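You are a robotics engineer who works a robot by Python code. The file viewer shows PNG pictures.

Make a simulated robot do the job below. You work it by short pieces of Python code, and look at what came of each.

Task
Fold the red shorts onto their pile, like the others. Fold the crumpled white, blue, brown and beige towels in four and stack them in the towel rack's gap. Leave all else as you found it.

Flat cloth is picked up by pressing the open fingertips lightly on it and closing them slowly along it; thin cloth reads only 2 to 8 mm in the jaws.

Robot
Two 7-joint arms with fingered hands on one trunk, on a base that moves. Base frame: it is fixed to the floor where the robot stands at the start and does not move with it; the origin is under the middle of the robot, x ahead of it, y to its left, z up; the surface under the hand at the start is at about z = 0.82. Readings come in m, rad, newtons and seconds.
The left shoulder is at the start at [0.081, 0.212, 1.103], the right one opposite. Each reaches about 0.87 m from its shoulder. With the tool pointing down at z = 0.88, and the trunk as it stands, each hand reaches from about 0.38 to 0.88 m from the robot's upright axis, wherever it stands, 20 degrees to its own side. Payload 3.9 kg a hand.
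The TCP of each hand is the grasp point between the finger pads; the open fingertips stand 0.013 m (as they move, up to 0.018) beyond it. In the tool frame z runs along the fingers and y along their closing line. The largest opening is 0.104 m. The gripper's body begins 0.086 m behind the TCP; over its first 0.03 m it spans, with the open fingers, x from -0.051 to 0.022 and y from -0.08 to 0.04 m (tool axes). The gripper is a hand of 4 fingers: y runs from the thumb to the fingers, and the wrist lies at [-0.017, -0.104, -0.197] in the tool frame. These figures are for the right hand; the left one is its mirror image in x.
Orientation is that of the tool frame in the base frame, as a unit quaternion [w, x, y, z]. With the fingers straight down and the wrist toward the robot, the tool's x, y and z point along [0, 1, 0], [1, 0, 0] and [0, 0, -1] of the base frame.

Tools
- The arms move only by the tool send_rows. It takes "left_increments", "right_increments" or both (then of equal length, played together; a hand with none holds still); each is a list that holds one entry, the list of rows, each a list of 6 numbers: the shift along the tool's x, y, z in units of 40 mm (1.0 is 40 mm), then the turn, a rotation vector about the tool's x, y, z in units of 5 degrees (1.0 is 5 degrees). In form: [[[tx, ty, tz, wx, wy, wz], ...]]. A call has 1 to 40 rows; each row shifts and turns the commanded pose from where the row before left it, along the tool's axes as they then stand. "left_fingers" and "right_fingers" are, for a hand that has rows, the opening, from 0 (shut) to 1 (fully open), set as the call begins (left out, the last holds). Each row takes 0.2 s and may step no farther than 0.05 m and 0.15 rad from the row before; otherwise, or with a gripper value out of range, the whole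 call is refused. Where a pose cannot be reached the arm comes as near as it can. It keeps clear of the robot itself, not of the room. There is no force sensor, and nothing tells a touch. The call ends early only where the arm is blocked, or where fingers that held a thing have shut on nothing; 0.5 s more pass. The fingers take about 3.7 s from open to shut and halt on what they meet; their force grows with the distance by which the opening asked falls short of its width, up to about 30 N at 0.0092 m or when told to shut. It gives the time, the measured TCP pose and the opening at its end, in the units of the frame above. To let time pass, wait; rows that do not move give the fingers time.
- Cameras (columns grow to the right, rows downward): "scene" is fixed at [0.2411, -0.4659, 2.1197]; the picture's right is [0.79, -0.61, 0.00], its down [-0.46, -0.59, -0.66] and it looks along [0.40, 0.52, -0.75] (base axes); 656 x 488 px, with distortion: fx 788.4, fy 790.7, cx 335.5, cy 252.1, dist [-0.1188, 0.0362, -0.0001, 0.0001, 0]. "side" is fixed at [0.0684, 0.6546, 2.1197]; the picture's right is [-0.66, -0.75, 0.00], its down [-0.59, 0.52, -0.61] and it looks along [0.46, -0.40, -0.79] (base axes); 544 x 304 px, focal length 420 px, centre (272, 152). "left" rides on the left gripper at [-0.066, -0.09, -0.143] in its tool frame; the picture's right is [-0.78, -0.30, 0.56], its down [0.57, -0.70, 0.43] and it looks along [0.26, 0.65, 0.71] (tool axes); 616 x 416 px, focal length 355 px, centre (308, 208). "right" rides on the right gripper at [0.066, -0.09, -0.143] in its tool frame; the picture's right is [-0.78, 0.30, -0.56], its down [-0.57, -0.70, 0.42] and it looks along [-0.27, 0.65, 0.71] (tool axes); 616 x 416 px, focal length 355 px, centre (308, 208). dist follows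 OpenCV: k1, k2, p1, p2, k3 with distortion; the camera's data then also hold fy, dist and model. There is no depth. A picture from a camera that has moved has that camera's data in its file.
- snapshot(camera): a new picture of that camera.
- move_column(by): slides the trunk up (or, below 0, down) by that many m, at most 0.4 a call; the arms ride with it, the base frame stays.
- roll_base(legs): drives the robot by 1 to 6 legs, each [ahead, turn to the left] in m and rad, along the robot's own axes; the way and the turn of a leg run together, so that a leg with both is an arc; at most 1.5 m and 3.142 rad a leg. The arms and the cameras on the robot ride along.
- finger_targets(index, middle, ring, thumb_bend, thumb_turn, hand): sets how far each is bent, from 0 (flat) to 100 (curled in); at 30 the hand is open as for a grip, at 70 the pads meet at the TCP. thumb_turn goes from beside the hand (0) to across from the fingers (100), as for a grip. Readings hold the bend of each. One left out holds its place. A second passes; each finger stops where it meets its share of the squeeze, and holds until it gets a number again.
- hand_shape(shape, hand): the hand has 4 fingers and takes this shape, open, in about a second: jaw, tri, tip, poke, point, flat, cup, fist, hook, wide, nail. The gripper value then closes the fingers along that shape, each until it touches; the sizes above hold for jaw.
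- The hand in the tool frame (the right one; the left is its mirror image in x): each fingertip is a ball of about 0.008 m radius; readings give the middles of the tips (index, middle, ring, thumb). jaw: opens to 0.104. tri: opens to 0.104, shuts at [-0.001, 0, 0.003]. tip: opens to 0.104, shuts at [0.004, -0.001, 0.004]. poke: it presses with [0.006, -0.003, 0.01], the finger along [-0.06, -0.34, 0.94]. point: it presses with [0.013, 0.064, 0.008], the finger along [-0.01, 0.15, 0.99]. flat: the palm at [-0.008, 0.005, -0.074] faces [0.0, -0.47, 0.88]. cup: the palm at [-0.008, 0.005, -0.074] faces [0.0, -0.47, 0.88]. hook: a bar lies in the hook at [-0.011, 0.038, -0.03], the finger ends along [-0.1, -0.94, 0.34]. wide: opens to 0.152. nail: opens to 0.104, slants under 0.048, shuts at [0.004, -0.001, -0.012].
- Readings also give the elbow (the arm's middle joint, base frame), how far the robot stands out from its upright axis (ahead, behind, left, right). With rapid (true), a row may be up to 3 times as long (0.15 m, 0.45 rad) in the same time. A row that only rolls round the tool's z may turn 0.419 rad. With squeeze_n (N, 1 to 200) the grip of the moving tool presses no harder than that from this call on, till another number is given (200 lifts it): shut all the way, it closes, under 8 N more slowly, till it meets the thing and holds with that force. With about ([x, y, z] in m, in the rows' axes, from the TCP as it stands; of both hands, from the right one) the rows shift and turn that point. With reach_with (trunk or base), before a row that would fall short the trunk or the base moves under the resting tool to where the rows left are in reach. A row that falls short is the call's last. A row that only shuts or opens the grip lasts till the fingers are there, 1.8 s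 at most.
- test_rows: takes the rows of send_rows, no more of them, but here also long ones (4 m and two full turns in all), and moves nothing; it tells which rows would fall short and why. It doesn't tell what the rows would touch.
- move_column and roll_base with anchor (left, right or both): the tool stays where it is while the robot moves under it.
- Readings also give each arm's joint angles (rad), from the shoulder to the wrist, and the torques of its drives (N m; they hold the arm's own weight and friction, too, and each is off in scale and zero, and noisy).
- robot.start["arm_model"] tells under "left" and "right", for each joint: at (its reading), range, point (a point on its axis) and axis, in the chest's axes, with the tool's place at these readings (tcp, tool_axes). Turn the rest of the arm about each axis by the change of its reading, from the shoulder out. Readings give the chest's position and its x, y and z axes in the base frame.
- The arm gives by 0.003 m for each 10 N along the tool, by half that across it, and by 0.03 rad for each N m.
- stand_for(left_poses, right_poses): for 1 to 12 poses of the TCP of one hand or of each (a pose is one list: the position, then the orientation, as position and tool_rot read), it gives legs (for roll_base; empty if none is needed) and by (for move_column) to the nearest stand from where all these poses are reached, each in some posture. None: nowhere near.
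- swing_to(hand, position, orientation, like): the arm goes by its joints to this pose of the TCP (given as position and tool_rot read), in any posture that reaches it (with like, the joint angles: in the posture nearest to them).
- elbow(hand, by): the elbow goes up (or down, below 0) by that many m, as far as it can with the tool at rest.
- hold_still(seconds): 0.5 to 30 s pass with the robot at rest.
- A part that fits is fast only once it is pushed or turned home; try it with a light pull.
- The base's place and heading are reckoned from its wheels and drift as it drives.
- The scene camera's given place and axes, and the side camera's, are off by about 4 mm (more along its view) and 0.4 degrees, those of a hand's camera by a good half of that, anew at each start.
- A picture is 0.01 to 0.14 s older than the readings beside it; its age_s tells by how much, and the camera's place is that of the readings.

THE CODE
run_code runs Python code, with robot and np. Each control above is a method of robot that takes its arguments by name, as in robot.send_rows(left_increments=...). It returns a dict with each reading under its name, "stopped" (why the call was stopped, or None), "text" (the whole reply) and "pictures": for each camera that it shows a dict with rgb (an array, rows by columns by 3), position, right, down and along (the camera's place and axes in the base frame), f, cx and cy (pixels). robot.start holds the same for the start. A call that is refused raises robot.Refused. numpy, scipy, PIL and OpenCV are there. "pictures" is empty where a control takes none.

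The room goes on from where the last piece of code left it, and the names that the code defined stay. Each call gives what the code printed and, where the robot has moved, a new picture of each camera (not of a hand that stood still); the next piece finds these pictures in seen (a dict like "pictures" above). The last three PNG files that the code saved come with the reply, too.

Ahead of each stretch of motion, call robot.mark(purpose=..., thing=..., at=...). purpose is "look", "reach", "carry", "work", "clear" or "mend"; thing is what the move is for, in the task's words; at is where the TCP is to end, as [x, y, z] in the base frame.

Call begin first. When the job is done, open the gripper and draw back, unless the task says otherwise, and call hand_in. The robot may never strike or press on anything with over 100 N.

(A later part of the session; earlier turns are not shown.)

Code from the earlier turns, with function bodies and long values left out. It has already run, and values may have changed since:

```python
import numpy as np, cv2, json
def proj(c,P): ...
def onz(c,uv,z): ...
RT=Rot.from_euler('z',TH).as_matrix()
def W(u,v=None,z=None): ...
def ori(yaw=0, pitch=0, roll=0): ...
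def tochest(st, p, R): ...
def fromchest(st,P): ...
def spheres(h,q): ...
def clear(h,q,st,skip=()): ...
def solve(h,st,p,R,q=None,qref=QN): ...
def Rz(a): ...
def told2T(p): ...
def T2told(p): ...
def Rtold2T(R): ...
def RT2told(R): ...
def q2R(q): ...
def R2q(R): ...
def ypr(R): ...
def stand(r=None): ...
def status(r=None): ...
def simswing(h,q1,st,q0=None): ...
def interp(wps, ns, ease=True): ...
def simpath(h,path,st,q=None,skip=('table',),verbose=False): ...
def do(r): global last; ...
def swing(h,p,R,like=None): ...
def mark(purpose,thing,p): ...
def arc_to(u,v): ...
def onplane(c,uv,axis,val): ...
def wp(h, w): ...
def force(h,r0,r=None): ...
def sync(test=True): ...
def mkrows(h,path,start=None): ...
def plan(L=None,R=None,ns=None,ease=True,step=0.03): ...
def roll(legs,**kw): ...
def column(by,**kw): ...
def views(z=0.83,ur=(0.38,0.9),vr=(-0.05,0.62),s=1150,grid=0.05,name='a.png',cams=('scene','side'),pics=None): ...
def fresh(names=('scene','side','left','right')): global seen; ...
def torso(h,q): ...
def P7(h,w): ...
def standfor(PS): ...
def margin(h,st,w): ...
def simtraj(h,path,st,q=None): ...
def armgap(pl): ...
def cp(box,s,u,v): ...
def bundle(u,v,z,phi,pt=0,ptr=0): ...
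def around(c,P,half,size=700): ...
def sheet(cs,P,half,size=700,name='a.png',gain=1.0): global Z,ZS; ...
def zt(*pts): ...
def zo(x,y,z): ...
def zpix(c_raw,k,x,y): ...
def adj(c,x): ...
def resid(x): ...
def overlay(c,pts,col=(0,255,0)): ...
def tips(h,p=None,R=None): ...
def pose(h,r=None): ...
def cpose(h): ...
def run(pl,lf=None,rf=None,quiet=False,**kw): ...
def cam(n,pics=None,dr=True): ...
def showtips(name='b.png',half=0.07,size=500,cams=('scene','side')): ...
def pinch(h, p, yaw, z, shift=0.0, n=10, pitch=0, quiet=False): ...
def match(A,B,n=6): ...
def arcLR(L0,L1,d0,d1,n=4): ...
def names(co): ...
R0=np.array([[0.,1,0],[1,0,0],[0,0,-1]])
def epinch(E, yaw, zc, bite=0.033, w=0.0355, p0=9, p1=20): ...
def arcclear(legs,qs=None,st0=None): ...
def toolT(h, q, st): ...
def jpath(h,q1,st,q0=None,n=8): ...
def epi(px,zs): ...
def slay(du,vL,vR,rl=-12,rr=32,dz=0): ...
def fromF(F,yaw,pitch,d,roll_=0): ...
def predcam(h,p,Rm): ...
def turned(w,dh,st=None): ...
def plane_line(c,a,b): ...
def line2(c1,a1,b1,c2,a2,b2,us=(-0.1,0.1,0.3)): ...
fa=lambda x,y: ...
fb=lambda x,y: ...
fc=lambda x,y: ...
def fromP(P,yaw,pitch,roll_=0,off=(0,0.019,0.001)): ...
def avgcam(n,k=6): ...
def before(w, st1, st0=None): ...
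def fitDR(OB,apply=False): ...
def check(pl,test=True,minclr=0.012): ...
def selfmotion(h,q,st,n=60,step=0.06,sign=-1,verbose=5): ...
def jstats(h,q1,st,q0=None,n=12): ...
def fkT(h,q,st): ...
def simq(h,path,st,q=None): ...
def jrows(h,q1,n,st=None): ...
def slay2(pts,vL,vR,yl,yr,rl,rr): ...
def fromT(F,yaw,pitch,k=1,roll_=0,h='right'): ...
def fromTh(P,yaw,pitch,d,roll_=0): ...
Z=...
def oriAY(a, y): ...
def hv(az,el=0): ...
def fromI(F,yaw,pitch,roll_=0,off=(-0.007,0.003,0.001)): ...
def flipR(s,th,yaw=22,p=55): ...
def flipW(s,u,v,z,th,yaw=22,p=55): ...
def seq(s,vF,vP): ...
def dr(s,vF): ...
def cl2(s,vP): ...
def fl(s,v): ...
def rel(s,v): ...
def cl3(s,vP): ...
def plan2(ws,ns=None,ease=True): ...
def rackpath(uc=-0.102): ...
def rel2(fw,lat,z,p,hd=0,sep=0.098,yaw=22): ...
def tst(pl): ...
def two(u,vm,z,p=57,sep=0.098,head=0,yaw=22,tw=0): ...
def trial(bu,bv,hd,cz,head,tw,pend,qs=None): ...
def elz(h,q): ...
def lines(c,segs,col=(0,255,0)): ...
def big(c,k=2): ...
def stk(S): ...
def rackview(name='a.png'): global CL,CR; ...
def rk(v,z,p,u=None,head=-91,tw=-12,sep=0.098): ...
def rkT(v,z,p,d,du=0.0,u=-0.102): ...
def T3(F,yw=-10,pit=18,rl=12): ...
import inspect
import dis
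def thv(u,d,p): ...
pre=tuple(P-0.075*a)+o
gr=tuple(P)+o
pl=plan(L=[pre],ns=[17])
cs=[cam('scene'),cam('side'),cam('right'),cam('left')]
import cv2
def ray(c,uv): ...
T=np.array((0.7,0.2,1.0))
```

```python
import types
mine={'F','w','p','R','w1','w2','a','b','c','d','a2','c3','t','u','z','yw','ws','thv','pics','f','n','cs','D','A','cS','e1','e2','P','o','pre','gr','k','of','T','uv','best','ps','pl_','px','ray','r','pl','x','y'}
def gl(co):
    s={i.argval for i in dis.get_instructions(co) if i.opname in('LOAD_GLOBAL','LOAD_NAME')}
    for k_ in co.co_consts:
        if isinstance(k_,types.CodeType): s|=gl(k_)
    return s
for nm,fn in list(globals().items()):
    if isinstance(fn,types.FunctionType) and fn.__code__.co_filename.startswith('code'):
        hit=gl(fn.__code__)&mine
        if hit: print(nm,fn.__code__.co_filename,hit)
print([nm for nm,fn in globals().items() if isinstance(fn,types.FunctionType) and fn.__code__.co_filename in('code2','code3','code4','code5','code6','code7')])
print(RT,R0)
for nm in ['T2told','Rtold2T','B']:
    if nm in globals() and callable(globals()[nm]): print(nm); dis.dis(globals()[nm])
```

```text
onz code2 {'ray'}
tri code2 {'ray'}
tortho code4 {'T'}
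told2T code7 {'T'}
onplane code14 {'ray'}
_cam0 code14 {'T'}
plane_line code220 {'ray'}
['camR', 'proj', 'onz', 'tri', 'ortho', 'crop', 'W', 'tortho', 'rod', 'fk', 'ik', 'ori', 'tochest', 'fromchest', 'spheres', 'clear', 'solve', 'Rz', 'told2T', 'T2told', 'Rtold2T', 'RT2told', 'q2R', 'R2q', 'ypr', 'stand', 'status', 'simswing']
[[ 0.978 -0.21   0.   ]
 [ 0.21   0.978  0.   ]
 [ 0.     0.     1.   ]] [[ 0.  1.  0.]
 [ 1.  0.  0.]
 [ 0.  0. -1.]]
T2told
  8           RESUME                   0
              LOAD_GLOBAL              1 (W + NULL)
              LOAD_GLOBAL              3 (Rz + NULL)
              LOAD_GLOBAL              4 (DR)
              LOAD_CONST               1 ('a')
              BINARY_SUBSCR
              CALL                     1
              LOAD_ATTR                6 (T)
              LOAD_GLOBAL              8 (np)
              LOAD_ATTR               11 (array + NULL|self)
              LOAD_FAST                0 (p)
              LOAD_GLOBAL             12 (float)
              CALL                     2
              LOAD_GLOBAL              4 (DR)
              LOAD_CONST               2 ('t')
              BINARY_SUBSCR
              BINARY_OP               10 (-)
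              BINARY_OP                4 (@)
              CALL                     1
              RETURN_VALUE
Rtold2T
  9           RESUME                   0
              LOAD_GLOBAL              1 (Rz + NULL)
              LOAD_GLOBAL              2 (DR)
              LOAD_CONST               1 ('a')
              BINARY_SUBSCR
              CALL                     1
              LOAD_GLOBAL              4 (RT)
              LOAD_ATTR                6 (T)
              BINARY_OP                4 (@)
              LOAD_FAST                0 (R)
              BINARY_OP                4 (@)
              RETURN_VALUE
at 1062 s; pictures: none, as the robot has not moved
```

```python
print(W([0,0,0]),W([1,0,0]),W([0,1,0]),W([0,0,1]))
_W0=np.array(W([0,0,0]),float)
def T(p): return RT.T@(np.array(p,float)-_W0)
print(T(W([0.3,0.4,0.5])))
print(pose('left')[0],pose('right')[0], cam('scene')['position'])
for k_,Tp in enumerate(tips('left')):
    print(k_,Tp,[np.round(np.array(proj(c_,Tp)).ravel()+np.array(of),0) for c_,of in zip(Z,[(0,0),(700,0),(0,700),(700,700)])])
```

```text
[0. 0. 0.] [0.978 0.21  0.   ] [-0.21   0.978  0.   ] [0. 0. 1.]
[0.3 0.4 0.5]
[0.645 0.23  1.061] [0.629 0.141 1.256] [ 0.137 -0.507  2.12 ]
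0 [0.666 0.214 1.067] [array([398., 179.]), array([879., 315.]), array([402., 848.]), array([972., 890.])]
1 [0.665 0.218 1.047] [array([393., 221.]), array([879., 367.]), array([362., 878.]), array([910., 939.])]
2 [0.666 0.226 1.027] [array([383., 252.]), array([862., 427.]), array([316., 895.]), array([833., 982.])]
3 [0.62  0.238 1.063] [array([205., 245.]), array([960., 490.]), array([171., 947.]), array([1014., 1109.])]
at 1062 s; pictures: none, as the robot has not moved
```

```python
gr=(0.610,0.168,1.047)+oriAY(hv(-116,-10),(0.887,-0.451,-0.104))
pl=plan(L=[gr],ns=[7]); r=run(pl)
fresh()
cs=[cam('scene'),cam('side'),cam('right'),cam('left')]
sheet(cs,(0.615,0.17,1.05),0.07,600,'a.png',1.2)
```

```text
t 1064.3 stopped None
  left [0.61  0.168 1.047] err [-0.5  0.1 -0.2] ypr [-25.2  -5.6 -80.1] w 0.0339 bend [57, 57, 56, 56] q [ 0.4  0.4 -0.3  1.8  1.6 -1.1  0.6] clr 0.139 low
at 1065 s; pictures: scene, left, side, a.png
```

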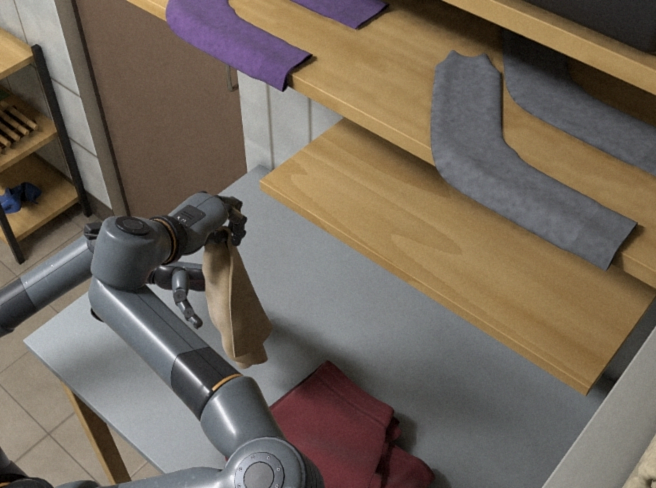

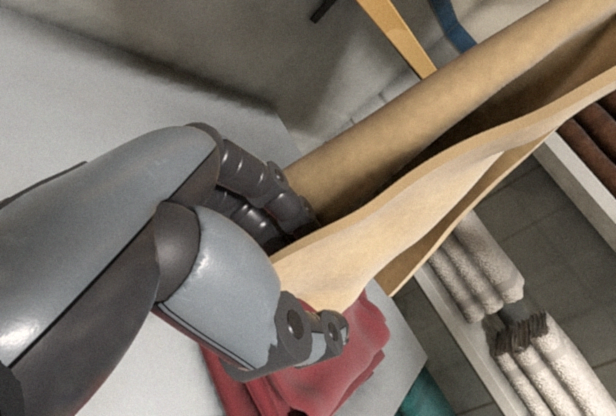

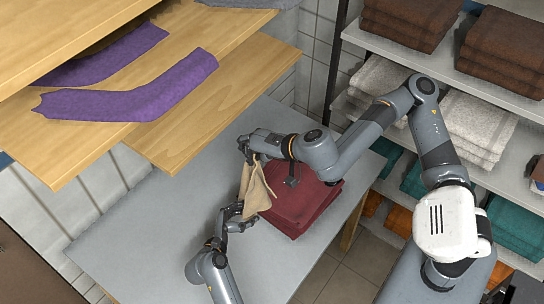

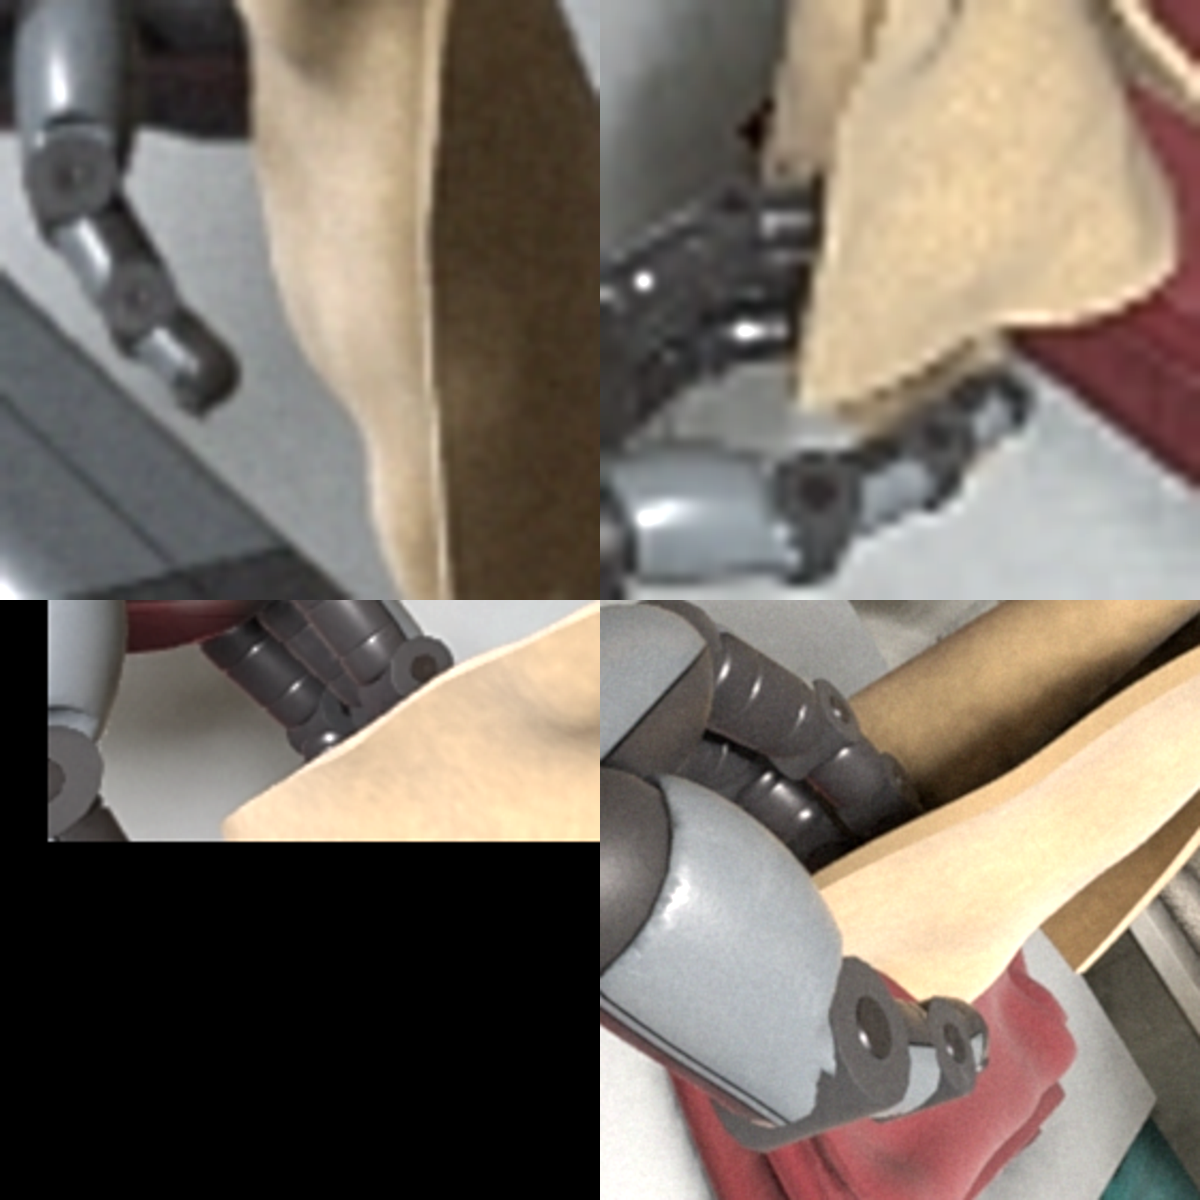

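```python
Dn,er=zt((803,410),(224,828)); print(Dn,er)
p_,R_=pose('left'); print('D in tool',(Dn-p_)@R_)
Q,er=zt((1000,325),(360,425)); print(Q,er,(Q-p_)@R_)
print('thumb',zt((205,375),(1000,400)), tips('left')[3])
```

```text
[0.633 0.194 1.022] [0. 0.]
D in tool [ 0.029  0.012 -0.029]
[0.609 0.151 1.028] [0.002 0.002] [0.015 0.008 0.019]
thumb (array([0.587, 0.175, 1.049]), array([0., 0.])) [0.584 0.176 1.049]
at 1065 s; pictures: none, as the robot has not moved
```

```python
g2=(0.613,0.167,1.047)+gr[3:]
pl=plan(L=[g2],ns=[8]); r=run(pl,lf=0.0)
p_,R_=pose('left'); print((tips('left')-p_)@R_)
fresh()
cs=[cam('scene'),cam('side'),cam('right'),cam('left')]
sheet(cs,(0.615,0.17,1.05),0.07,500,'a.png',1.2)
```

```text
t 1069.0 stopped None
  left [0.612 0.168 1.046] err [-0.9  0.6 -0.7] ypr [-25.2  -5.6 -80.1] w 0.0 bend [70, 71, 72, 69] q [ 0.4  0.4 -0.3  1.8  1.6 -1.1  0.6] clr 0.136 low
[[-0.007  0.003  0.005]
 [ 0.011  0.002  0.003]
 [ 0.028  0.     0.002]
 [-0.    -0.011  0.003]]
at 1070 s; pictures: scene, left, side, a.png
```

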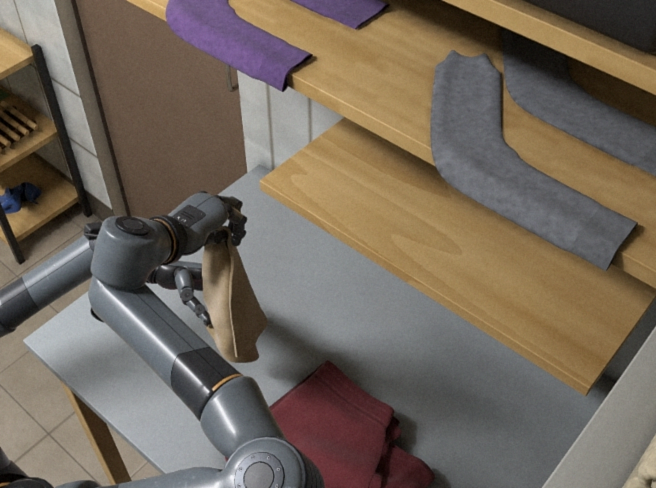

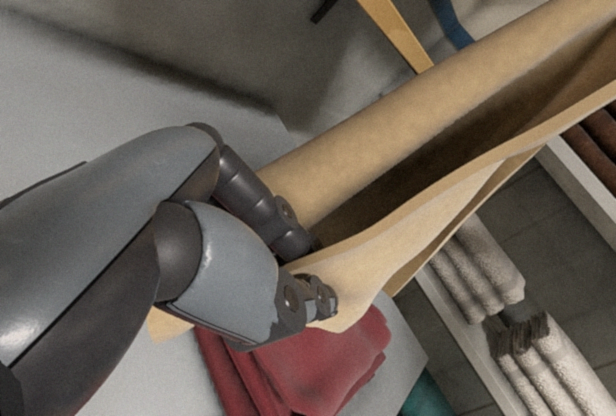

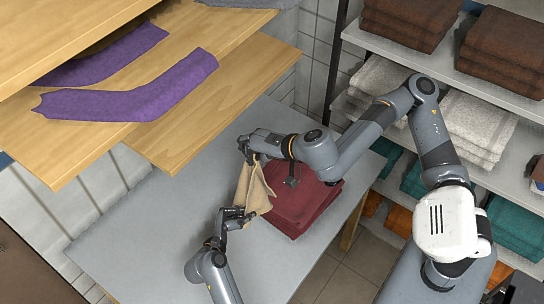

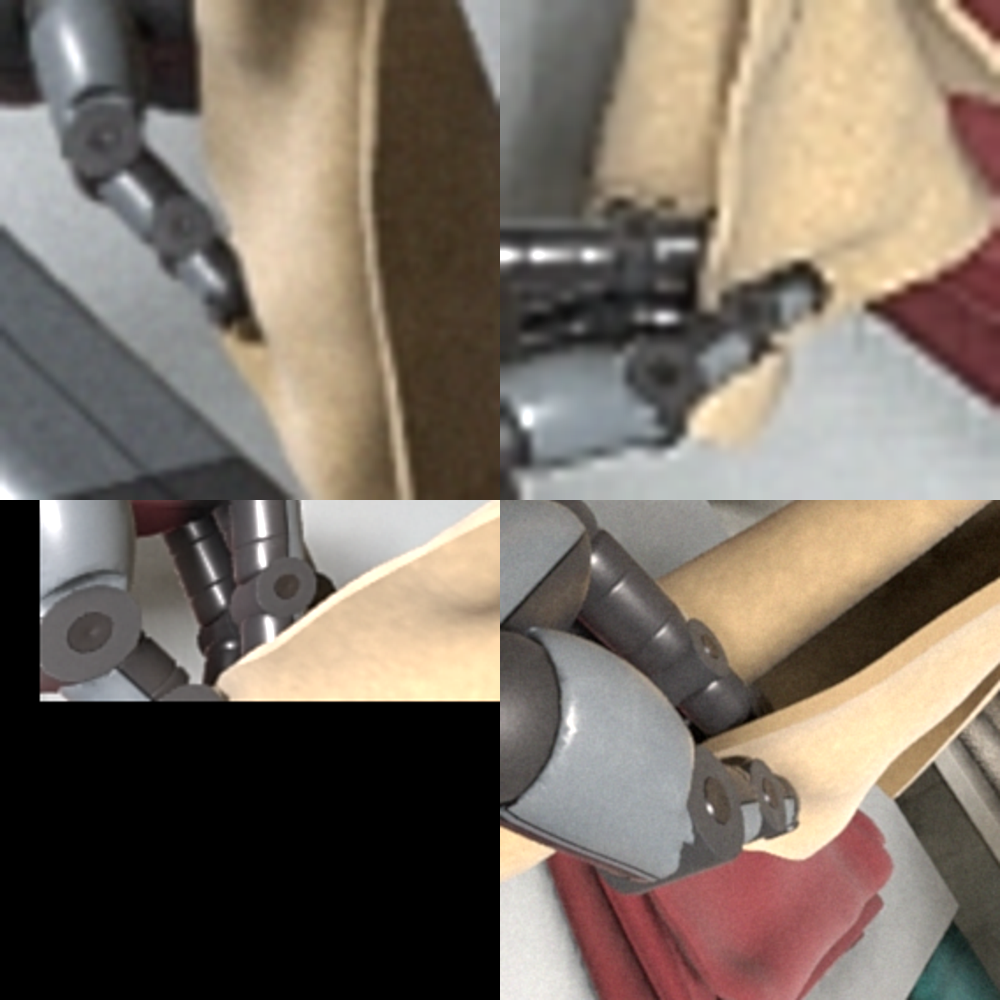

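```python
def pair(c,az,el,yl,pL,rl,yr,pR,rr,sep=0.205):
    d_=hv(az,el)*sep/2; c=np.array(c,float)
    return tuple(c+d_)+(yl,pL,rl), tuple(c-d_)+(yr,pR,rr)
def planP(ps_,ns,ease=True): return plan(L=[x_[0] for x_ in ps_],R=[x_[1] for x_ in ps_],ns=ns,ease=ease)
vf=0.33
P1=pair((0.595,0.19,1.145),115,-50,-5,-2,-52,20,18,8,0.2)
P2=pair((0.555,0.25,1.125),135,-18,32,2,-20,45,12,14,0.2)
P3=pair((0.51,vf,1.085),180,0,75,0,0,88,5,12)
def sl(s,z,p,yl=75): return pair((0.51,vf+s,z),180,0,yl,p,0,88,p,12)
seq=[P1,P2,P3,sl(-0.02,1.05,8),sl(-0.075,1.022,15),sl(-0.158,0.95,20),sl(-0.2,0.908,20),sl(-0.158,0.922,8),sl(-0.108,0.898,0),sl(-0.034,0.856,-7)]
pl=planP(seq[:3],[7,8,10]); check(pl)
pl=planP(seq,[7,8,10,3,4,6,4,4,4,5]); check(pl,test=False)
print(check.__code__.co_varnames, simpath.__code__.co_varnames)
```

```text
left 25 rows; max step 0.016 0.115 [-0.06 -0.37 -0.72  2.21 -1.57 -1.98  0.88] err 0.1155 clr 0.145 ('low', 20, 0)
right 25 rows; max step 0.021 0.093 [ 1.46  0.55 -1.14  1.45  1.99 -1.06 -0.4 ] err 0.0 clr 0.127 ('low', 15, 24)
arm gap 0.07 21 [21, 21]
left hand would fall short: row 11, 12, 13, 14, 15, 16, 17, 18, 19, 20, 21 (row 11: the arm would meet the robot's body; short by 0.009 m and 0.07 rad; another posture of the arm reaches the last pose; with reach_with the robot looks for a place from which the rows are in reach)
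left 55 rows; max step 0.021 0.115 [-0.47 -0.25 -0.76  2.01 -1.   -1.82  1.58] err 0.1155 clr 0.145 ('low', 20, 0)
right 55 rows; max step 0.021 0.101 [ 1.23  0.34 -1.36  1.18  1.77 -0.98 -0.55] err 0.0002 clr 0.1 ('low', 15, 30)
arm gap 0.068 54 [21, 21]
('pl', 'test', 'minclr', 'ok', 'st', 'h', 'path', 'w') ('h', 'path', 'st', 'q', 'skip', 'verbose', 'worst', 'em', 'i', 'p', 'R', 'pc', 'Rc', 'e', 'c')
at 1070 s; pictures: scene, side
```

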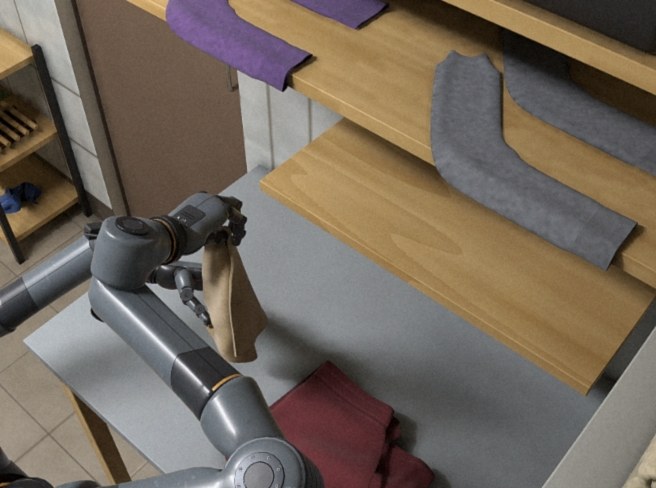

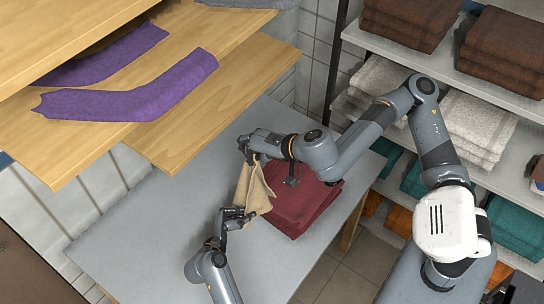

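```python
print(type(pl), list(pl.keys()) if isinstance(pl,dict) else len(pl))
print(stand())
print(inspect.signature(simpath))
def slay(ang,far,vm=None,sep=0.205):
    # far: centre of the far (open) edge; ang: fold direction
    f_=hv(ang,0); far=np.array((far[0],far[1],0.))
    def s_(s,z,p): 
        c=far+f_*s; c[2]=z
        return pair(c,ang+90,0,ang*0.8-5,p,0,ang+5,p,12,sep)
    return [s_(0,1.085,5),s_(-0.025,1.05,8),s_(-0.078,1.022,15),s_(-0.16,0.95,22),s_(-0.2,0.908,22),s_(-0.158,0.922,8),s_(-0.108,0.898,0),s_(-0.034,0.856,-7)]
for ang,far in ((0,(0.66,0.30)),(30,(0.66,0.35)),(45,(0.65,0.37))):
    sq=slay(ang,far)
    P1=pair((0.615,0.19,1.14),110,-50,-12,-2,-52,10+ang*0.2,18,8,0.2)
    P2=pair((0.63,0.26,1.11),95+ang*0.6,-18,-8+ang*0.5,2,-20,8+ang*0.6,12,12,0.2)
    pl=planP([P1,P2]+sq,[7,7,6,3,4,6,4,4,4,5]); print('ang',ang); check(pl,test=False)
```

```text
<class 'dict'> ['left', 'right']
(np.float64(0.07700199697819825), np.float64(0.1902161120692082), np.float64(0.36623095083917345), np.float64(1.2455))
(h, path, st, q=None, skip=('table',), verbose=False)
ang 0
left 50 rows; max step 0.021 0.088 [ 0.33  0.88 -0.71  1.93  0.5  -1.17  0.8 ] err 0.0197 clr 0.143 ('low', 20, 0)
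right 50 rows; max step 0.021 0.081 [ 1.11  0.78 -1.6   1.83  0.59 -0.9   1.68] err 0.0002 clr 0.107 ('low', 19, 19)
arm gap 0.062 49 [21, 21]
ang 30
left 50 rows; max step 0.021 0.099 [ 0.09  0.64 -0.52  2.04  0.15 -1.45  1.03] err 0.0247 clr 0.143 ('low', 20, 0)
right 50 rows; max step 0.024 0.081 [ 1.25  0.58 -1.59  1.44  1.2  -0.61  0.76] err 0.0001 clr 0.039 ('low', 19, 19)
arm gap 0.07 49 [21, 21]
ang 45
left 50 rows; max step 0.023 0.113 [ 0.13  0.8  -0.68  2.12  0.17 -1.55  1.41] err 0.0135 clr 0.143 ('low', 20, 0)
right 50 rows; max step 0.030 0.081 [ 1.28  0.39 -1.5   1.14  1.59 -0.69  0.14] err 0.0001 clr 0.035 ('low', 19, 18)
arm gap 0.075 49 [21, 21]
at 1070 s; pictures: none, as the robot has not moved
```

```python
print(type(pl['left']), len(pl['left']), [type(x_) for x_ in pl['left']][:3])
def simst(pl,st):
    for h in pl:
        path=[x_ for x_ in pl[h] if isinstance(x_,list) and len(x_) and isinstance(x_[0],tuple)]
        path=path[0] if path else pl[h][1]
        print(h,simpath(h,path,st))
try:
    simst(pl,stand())
except Exception as e: print('ERR',e); dis.dis(check)
```

```text
<class 'list'> 50 [<class 'tuple'>, <class 'tuple'>, <class 'tuple'>]
ERR too many values to unpack (expected 2)
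  3           RESUME                   0

  4           LOAD_GLOBAL              1 (_check1 + NULL)
              LOAD_FAST_LOAD_FAST      1 (pl, test)
              CALL                     2
              STORE_FAST               3 (ok)
              LOAD_GLOBAL              3 (stand + NULL)
              CALL                     0
              STORE_FAST               4 (st)

  5           LOAD_FAST                0 (pl)
              LOAD_ATTR                5 (items + NULL|self)
              CALL                     0
              GET_ITER
      L1:     FOR_ITER                43 (to L3)
              UNPACK_SEQUENCE          2
              STORE_FAST_STORE_FAST   86 (h, path)

  6           LOAD_GLOBAL              7 (simpath + NULL)
              LOAD_FAST_LOAD_FAST     86 (h, path)
              LOAD_FAST                4 (st)
              CALL                     3
              LOAD_CONST               1 (2)
              BINARY_SUBSCR
              STORE_FAST               7 (w)

  7           LOAD_FAST                7 (w)
              LOAD_CONST               2 (0)
              BINARY_SUBSCR
              LOAD_FAST                2 (minclr)
              COMPARE_OP              18 (bool(<))
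              POP_JUMP_IF_TRUE         2 (to L2)
              JUMP_BACKWARD           31 (to L1)
      L2:     LOAD_GLOBAL              9 (print + NULL)
              LOAD_CONST               3 ('CLEARANCE')
              LOAD_FAST_LOAD_FAST     87 (h, w)
              CALL                     3
              POP_TOP
              POP_TOP
              RETURN_CONST             4 (False)

  5   L3:     END_FOR
              POP_TOP

  8           LOAD_FAST                3 (ok)
              RETURN_VALUE
at 1070 s; pictures: none, as the robot has not moved
```

```python
def simst(pl,st):
    for h in pl:
        q_,em,wr=simpath(h,pl[h],st)[:3]
        print('  ',h,np.round(q_,2),'err',round(float(em),4),'clr',wr)
st0=stand()
for bu in (0.02,-0.038):
  for ang,far in ((0,(0.64,0.30)),(30,(0.63,0.35)),(45,(0.61,0.37)),(60,(0.58,0.38))):
    sq=slay(ang,far)
    P1=pair((0.605,0.19,1.14),110,-50,-12,-2,-52,10+ang*0.2,18,8,0.2)
    P2=pair((0.60,0.26,1.11),95+ang*0.6,-18,-8+ang*0.5,2,-20,8+ang*0.6,12,12,0.2)
    pl=planP([P1,P2]+sq,[7,7,6,3,4,6,4,4,4,5]); print('base',bu,'ang',ang); simst(pl,(bu,)+tuple(st0[1:]))
```

```text
base 0.02 ang 0
   left [ 0.44  0.83 -0.73  1.79  0.55 -1.15  0.76] err 0.0001 clr (np.float64(0.144), 'low', 20, 0)
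   right [ 1.14  0.73 -1.58  1.69  0.68 -0.85  1.58] err 0.0002 clr (np.float64(0.127), 'low', 19, 19)
base 0.02 ang 30
   left [ 0.32  0.92 -0.78  1.99  0.37 -1.34  1.29] err 0.0048 clr (np.float64(0.144), 'low', 20, 0)
   right [ 1.27  0.51 -1.58  1.29  1.33 -0.61  0.62] err 0.0001 clr (np.float64(0.069), 'low', 19, 19)
base 0.02 ang 45
   left [ 0.2   0.82 -0.71  2.07  0.22 -1.53  1.43] err 0.0053 clr (np.float64(0.143), 'low', 20, 0)
   right [ 1.28  0.33 -1.46  1.    1.65 -0.72  0.03] err 0.0001 clr (np.float64(0.071), 'low', 19, 18)
base 0.02 ang 60
   left [ 1.46  1.16 -2.14  2.26  0.65 -1.22  2.5 ] err 0.0565 clr (np.float64(0.143), 'low', 20, 0)
   right [ 1.29  0.1  -1.3   0.63  1.79 -0.92 -0.47] err 0.0002 clr (np.float64(0.085), 'low', 19, 16)
base -0.038 ang 0
   left [ 0.61  0.75 -0.78  1.55  0.63 -1.09  0.69] err 0.0001 clr (np.float64(0.144), 'low', 20, 0)
   right [ 1.18  0.62 -1.55  1.44  0.83 -0.78  1.41] err 0.0002 clr (np.float64(0.127), 'low', 19, 19)
base -0.038 ang 30
   left [ 0.49  0.85 -0.82  1.78  0.44 -1.3   1.23] err 0.0001 clr (np.float64(0.144), 'low', 20, 0)
   right [ 1.29  0.28 -1.47  0.82  1.62 -0.69  0.21] err 0.0002 clr (np.float64(0.069), 'low', 19, 19)
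base -0.038 ang 45
   left [ 0.44  0.88 -0.85  1.9   0.38 -1.44  1.5 ] err 0.0001 clr (np.float64(0.143), 'low', 20, 0)
   right [ 1.31 -0.06 -1.08  0.25  1.64 -0.9  -0.45] err 0.0244 clr (np.float64(0.071), 'low', 19, 18)
base -0.038 ang 60
   left [ 1.47  1.09 -2.09  2.09  0.77 -1.15  2.39] err 0.0057 clr (np.float64(0.143), 'low', 20, 0)
   right [ 1.26 -0.01 -1.04  0.43  1.58 -0.99 -0.59] err 1.1525 clr (np.float64(0.085), 'low', 19, 16)
at 1070 s; pictures: none, as the robot has not moved
```

```python
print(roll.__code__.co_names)
mark('work','beige towel',pose('right')[0])
r=roll([[-0.113,0.0]],anchor='both')
status()
for h in('left','right'):
    p_,R_=pose(h); print(h,(tips(h)-p_)@R_, cpose(h)[0])
```

```text
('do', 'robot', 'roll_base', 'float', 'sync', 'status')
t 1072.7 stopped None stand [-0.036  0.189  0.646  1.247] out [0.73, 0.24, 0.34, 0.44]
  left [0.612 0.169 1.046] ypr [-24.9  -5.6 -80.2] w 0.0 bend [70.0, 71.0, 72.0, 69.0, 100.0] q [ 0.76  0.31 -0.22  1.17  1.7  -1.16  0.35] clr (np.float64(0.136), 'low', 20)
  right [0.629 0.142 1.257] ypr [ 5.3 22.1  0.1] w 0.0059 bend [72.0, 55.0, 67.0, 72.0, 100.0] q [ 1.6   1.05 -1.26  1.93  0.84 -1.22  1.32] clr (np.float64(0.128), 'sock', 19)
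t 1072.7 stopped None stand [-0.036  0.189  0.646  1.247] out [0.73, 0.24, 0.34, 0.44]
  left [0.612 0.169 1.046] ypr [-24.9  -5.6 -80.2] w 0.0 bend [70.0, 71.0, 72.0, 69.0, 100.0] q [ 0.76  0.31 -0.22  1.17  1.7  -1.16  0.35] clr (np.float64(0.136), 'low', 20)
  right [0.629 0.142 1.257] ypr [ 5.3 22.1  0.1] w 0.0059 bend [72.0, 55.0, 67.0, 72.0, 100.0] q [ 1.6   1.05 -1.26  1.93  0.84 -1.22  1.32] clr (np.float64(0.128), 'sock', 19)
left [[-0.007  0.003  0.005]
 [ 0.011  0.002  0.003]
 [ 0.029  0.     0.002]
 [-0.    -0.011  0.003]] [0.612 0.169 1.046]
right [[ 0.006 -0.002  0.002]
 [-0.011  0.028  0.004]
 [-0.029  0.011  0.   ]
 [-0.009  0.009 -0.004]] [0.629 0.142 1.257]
at 1073 s; pictures: scene, side
```

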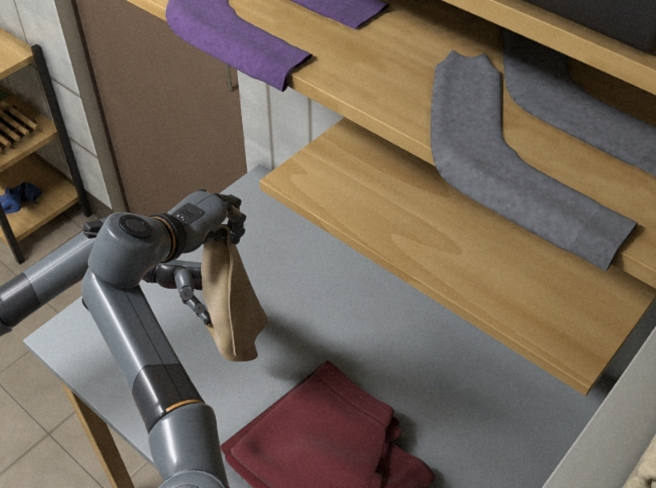

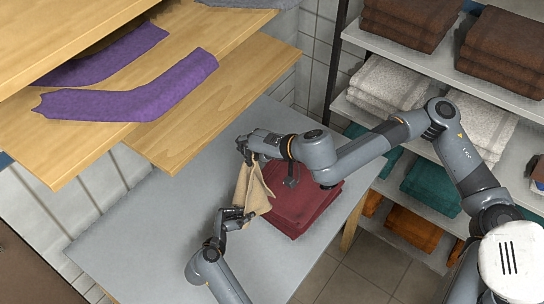

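```python
ang=30; FAR=np.array((0.63,0.35,0)); f_=hv(ang,0)
def sl(s,z,p,sep=0.207,rl=0,rr=12):
    c_=FAR+f_*s; c_[2]=z
    return pair(c_,ang+90,0,20,p,rl,33,p,rr,sep)
P1=pair((0.62,0.21,1.14),112,-52,-10,-2,-54,15,18,6,0.203)
P2=pair((0.622,0.29,1.115),117,-20,8,2,-22,26,12,11,0.203)
H=sl(-0.005,1.10,6,0.205)
pl=planP([P1,P2,H],[8,8,8]); ok=check(pl)
if ok:
    mark('work','beige towel',H[1][:3])
    r=run(pl)
    robot.hold_still(seconds=2)
    fresh()
    cs=[cam('scene'),cam('side'),cam('right'),cam('left')]
    sheet(cs,(0.625,0.35,0.98),0.2,650,'a.png',1.1)
```

```text
left 24 rows; max step 0.015 0.086 [ 0.69  0.97 -0.55  2.06  0.56 -1.64  1.16] err 0.0001 clr 0.143 ('low', 20, 0)
right 24 rows; max step 0.013 0.035 [ 1.49  0.62 -1.29  1.3   1.44 -0.79  0.54] err 0.0002 clr 0.076 ('low', 19, 23)
arm gap 0.074 23 [21, 21]
every row is in reach
t 1079.8 stopped None
  left [0.575 0.436 1.099] err [ 0.2 -0.1 -0.5] ypr [20.   5.7 -0.1] w 0.0 bend [70, 71, 72, 69] q [ 0.7  1.  -0.5  2.   0.6 -1.6  1.1] clr 0.254 sock
  right [0.678 0.259 1.1  ] err [0.7 0.4 0. ] ypr [32.8  6.1 12.1] w 0.0059 bend [73, 55, 67, 72] q [ 1.5  0.6 -1.3  1.3  1.4 -0.8  0.5] clr 0.075 low
at 1083 s; pictures: scene, right, left, side, a.png
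```

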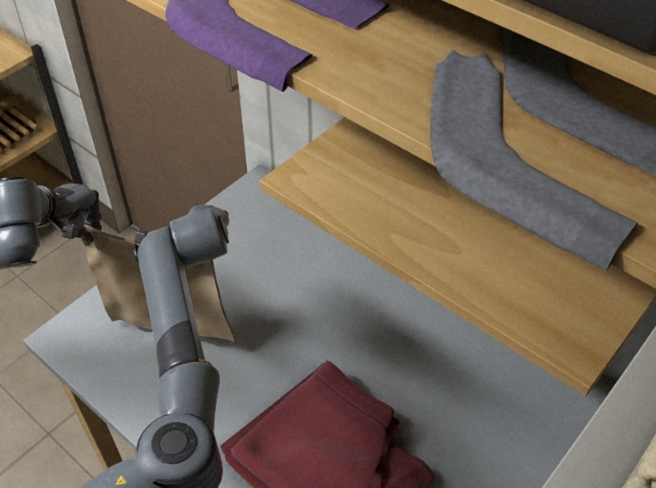

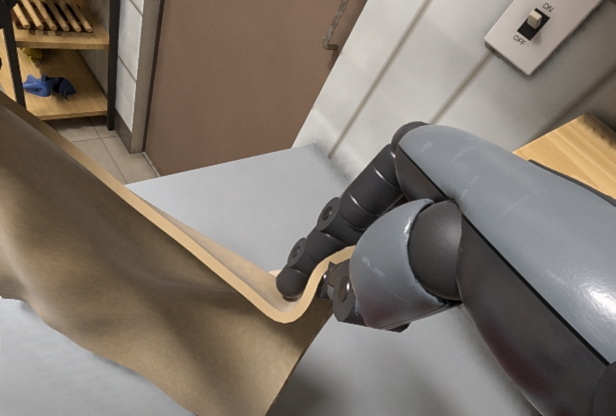

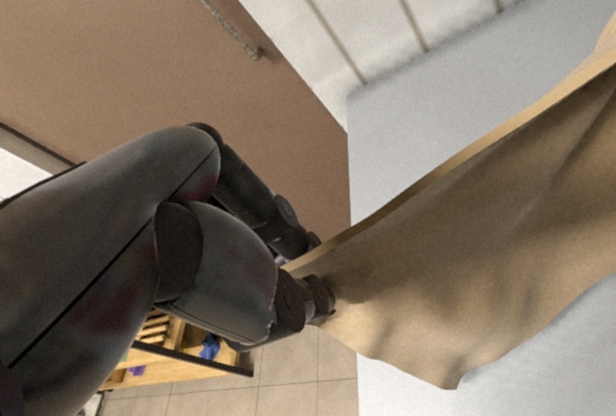

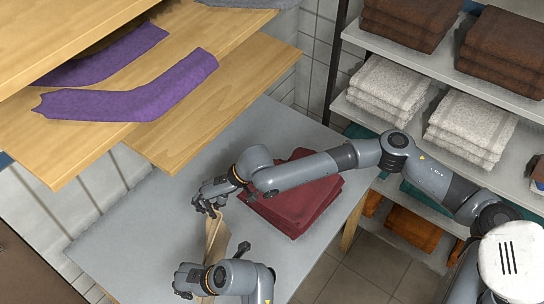

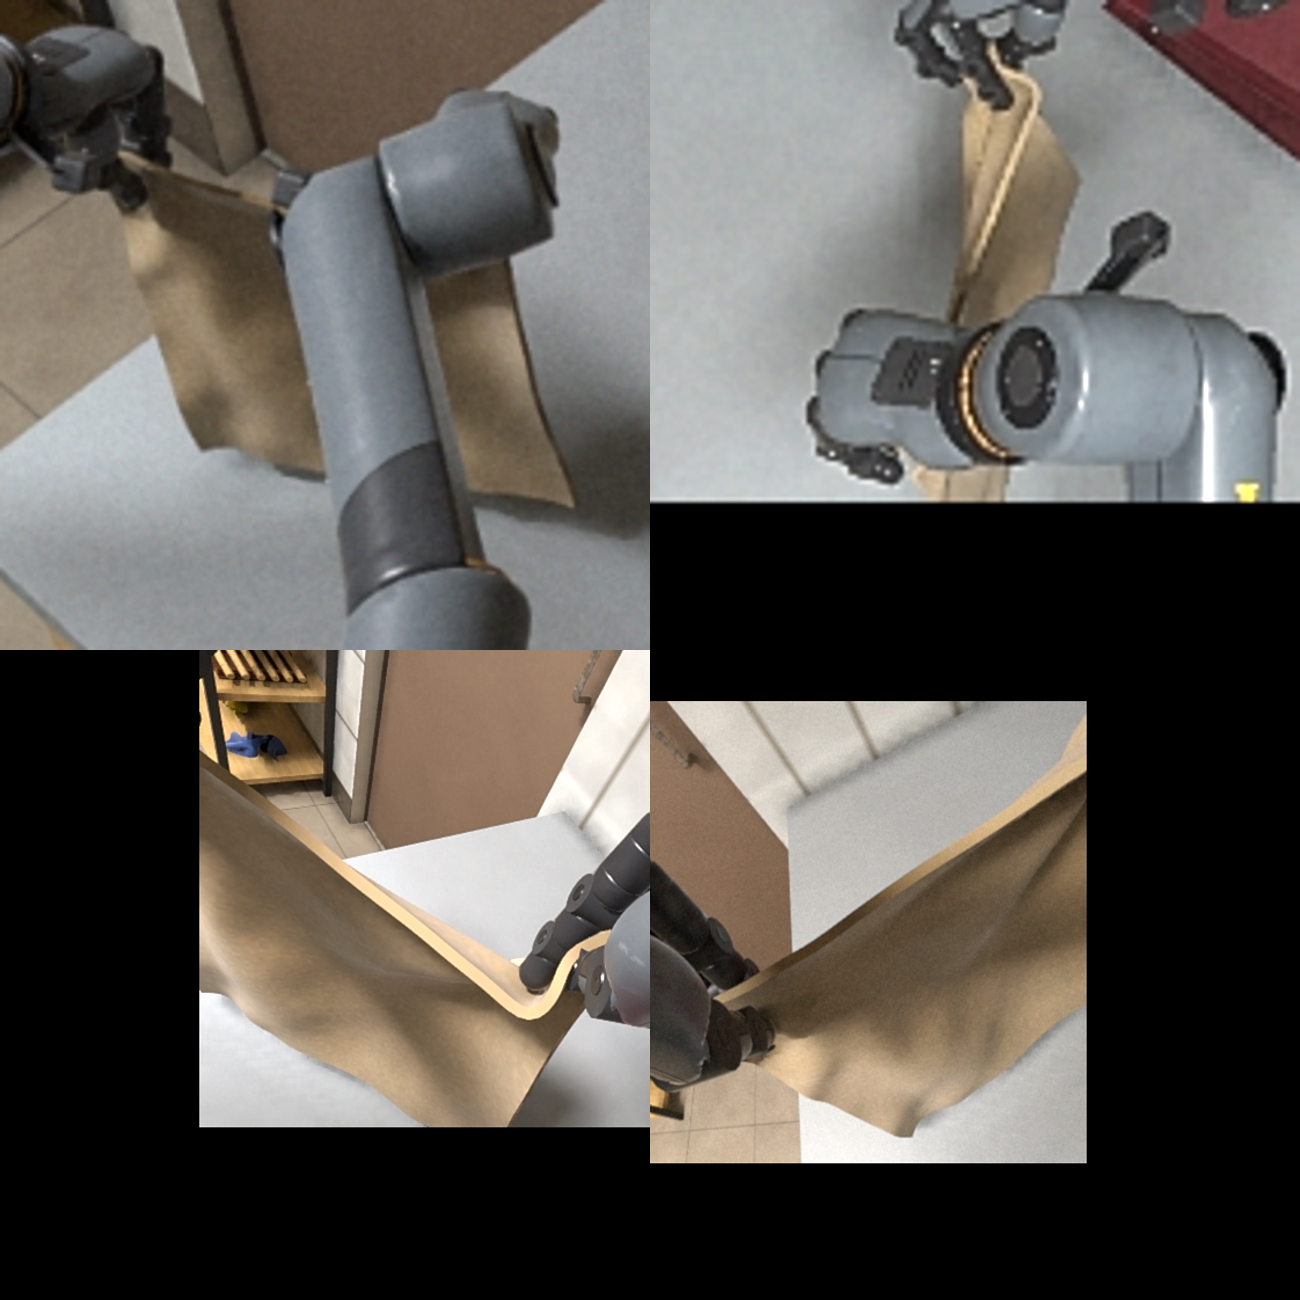

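```python
BL,e_=zt((200,448),(910,1135)); print(BL,e_)
BR,e_=zt((573,505),(1078,182)); print(BR,e_)
print(np.linalg.norm(BL-BR), BL-pose('left')[0], BR-pose('right')[0])
l_=hv(ang+90,0)
for X in (BL,BR,pose('left')[0],pose('right')[0]): print(round((X-FAR)@f_,4),round((X-FAR)@l_,4),round(X[2],4))
```

```text
[0.562 0.446 0.837] [0.001 0.001]
[0.678 0.202 0.877] [0.002 0.002]
0.273028130418827 [-0.013  0.01  -0.262] [ 0.    -0.057 -0.223]
-0.0111 0.1174 0.8373
-0.0326 -0.1519 0.8767
-0.0049 0.1023 1.0995
-0.0042 -0.1025 1.1
at 1083 s; pictures: none, as the robot has not moved
```

```python
def sp(s,l,z,yaw,p,rl): 
    X=FAR+f_*s+l_*l; return (X[0],X[1],z,yaw,p,rl)
wR=sp(-0.005,-0.109,1.078,33,6,28)
pl=plan(R=[wR],ns=[6]); ok=check(pl,test=False)
r=run(pl)
robot.hold_still(seconds=1)
fresh()
cs=[cam('scene'),cam('side'),cam('right'),cam('left')]
sheet(cs,(0.625,0.33,0.97),0.2,650,'a.png',1.1)
```

```text
right 6 rows; max step 0.005 0.060 [ 1.36  0.58 -1.11  1.15  1.71 -0.79  0.27] err 0.0002 clr 0.063 ('low', 19, 5)
arm gap 0.082 0 [21, 21]
t 1084.1 stopped None
  right [0.68  0.254 1.077] err [ 0.3  0.8 -1. ] ypr [33.1  6.  28.1] w 0.0055 bend [73, 55, 67, 72] q [ 1.4  0.6 -1.1  1.1  1.7 -0.8  0.3] clr 0.063 low
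at 1085 s; pictures: scene, right, side, a.png
```

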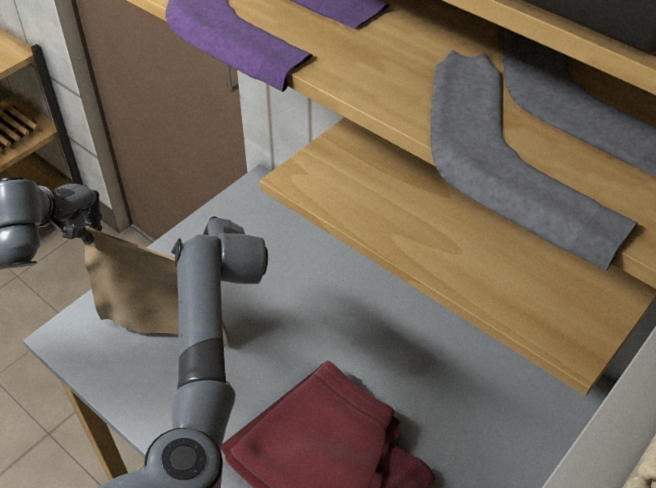

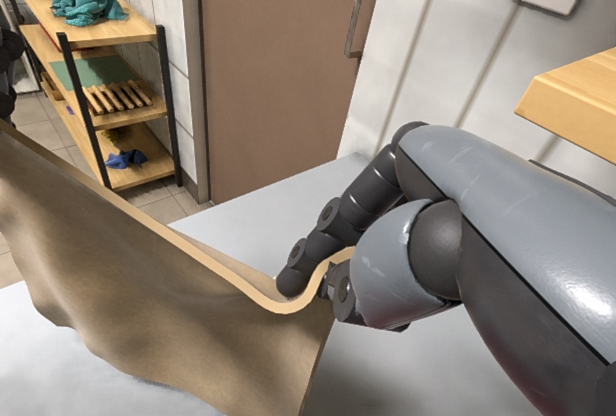

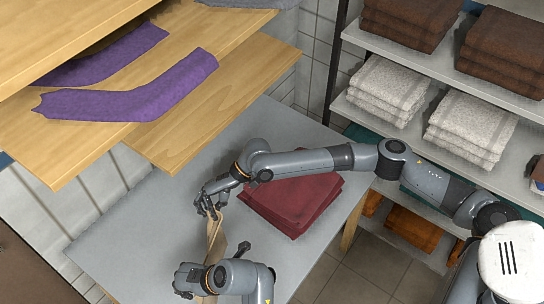

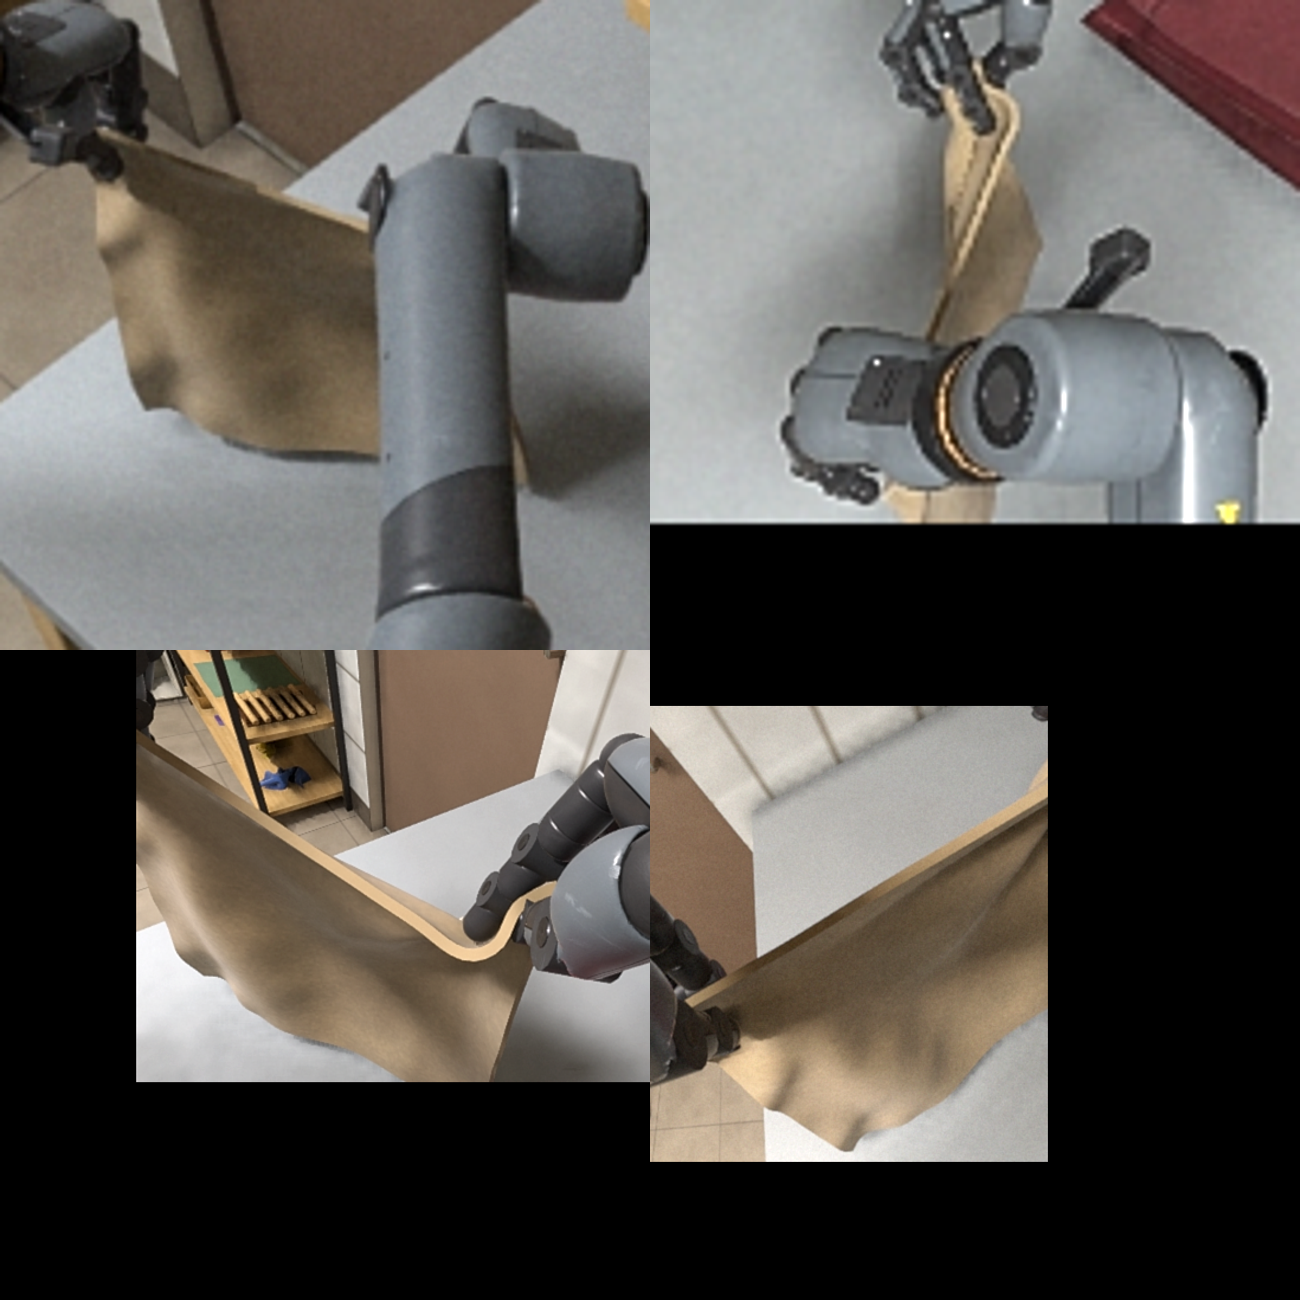

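```python
BL,e_=zt((146,410),(850,1150)); print(BL,e_, zt((146,410),(205,975)))
BR,e_=zt((528,485),(1042,243)); print(BR,e_)
print(np.linalg.norm(BL-BR), BL-pose('left')[0], BR-pose('right')[0])
def sl_(X): return np.round([(X-FAR)@f_,(X-FAR)@l_,X[2]],4)
for X in (BL,BR,pose('left')[0],pose('right')[0]): print(sl_(X))
X,e_=zt((1015,125),(470,955)); print('dip',sl_(X),e_)
X,e_=zt((975,65),(540,893)); print('near tip',sl_(X),e_)
```

```text
[0.552 0.468 0.836] [0.001 0.001] (array([0.557, 0.474, 0.824]), array([0.002, 0.002]))
[0.677 0.223 0.845] [0.001 0.001]
0.2748801557042633 [-0.023  0.033 -0.263] [-0.003 -0.031 -0.232]
[-0.009  0.141  0.836]
[-0.023 -0.133  0.845]
[-0.005  0.101  1.099]
[-0.004 -0.108  1.077]
dip [-0.028 -0.103  1.076] [0.003 0.003]
near tip [-0.006 -0.122  1.105] [0.001 0.001]
at 1085 s; pictures: none, as the robot has not moved
```

```python
s0=-0.008
def two_(sL,zL,sR,zR,p,rr=28): return (sp(s0+sL,0.101,zL,22,p,0), sp(s0+sR,-0.108,zR,33,p,rr))
sq=[two_(-0.008,1.083,-0.008,1.056,8),two_(-0.06,1.051,-0.056,1.026,15),two_(-0.154,0.972,-0.142,0.953,24,25),two_(-0.2,0.925,-0.183,0.912,26,24)]
pl=planP(sq,[3,4,7,5]); ok=check(pl)
if ok:
    r=run(pl)
    fresh()
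    cs=[cam('scene'),cam('side'),cam('right'),cam('left')]
    sheet(cs,(0.55,0.30,0.85),0.19,650,'a.png',1.1)
```

```text
left 19 rows; max step 0.019 0.035 [ 0.27  0.85 -1.24  2.27 -0.58 -1.71  1.7 ] err 0.0001 clr 0.267 ('sock', 15, 0)
right 19 rows; max step 0.017 0.035 [ 0.49  0.96 -1.02  1.92  0.65 -0.19  0.69] err 0.0002 clr 0.066 ('low', 19, 0)
arm gap 0.114 18 [21, 21]
every row is in reach
t 1089.4 stopped None
  left [0.399 0.332 0.924] err [-0. -1. -1.] ypr [21.9 26.   0.3] w 0.0 bend [70, 71, 72, 69] q [ 0.3  0.9 -1.2  2.3 -0.6 -1.7  1.7] clr 0.418 low
  right [0.519 0.162 0.912] err [ 0.1  0.7 -0.2] ypr [33.  25.8 24. ] w 0.0055 bend [73, 55, 67, 72] q [ 0.5  1.  -1.   1.9  0.7 -0.2  0.7] clr 0.2 rack2
at 1089 s; pictures: scene, right, left, side, a.png
```

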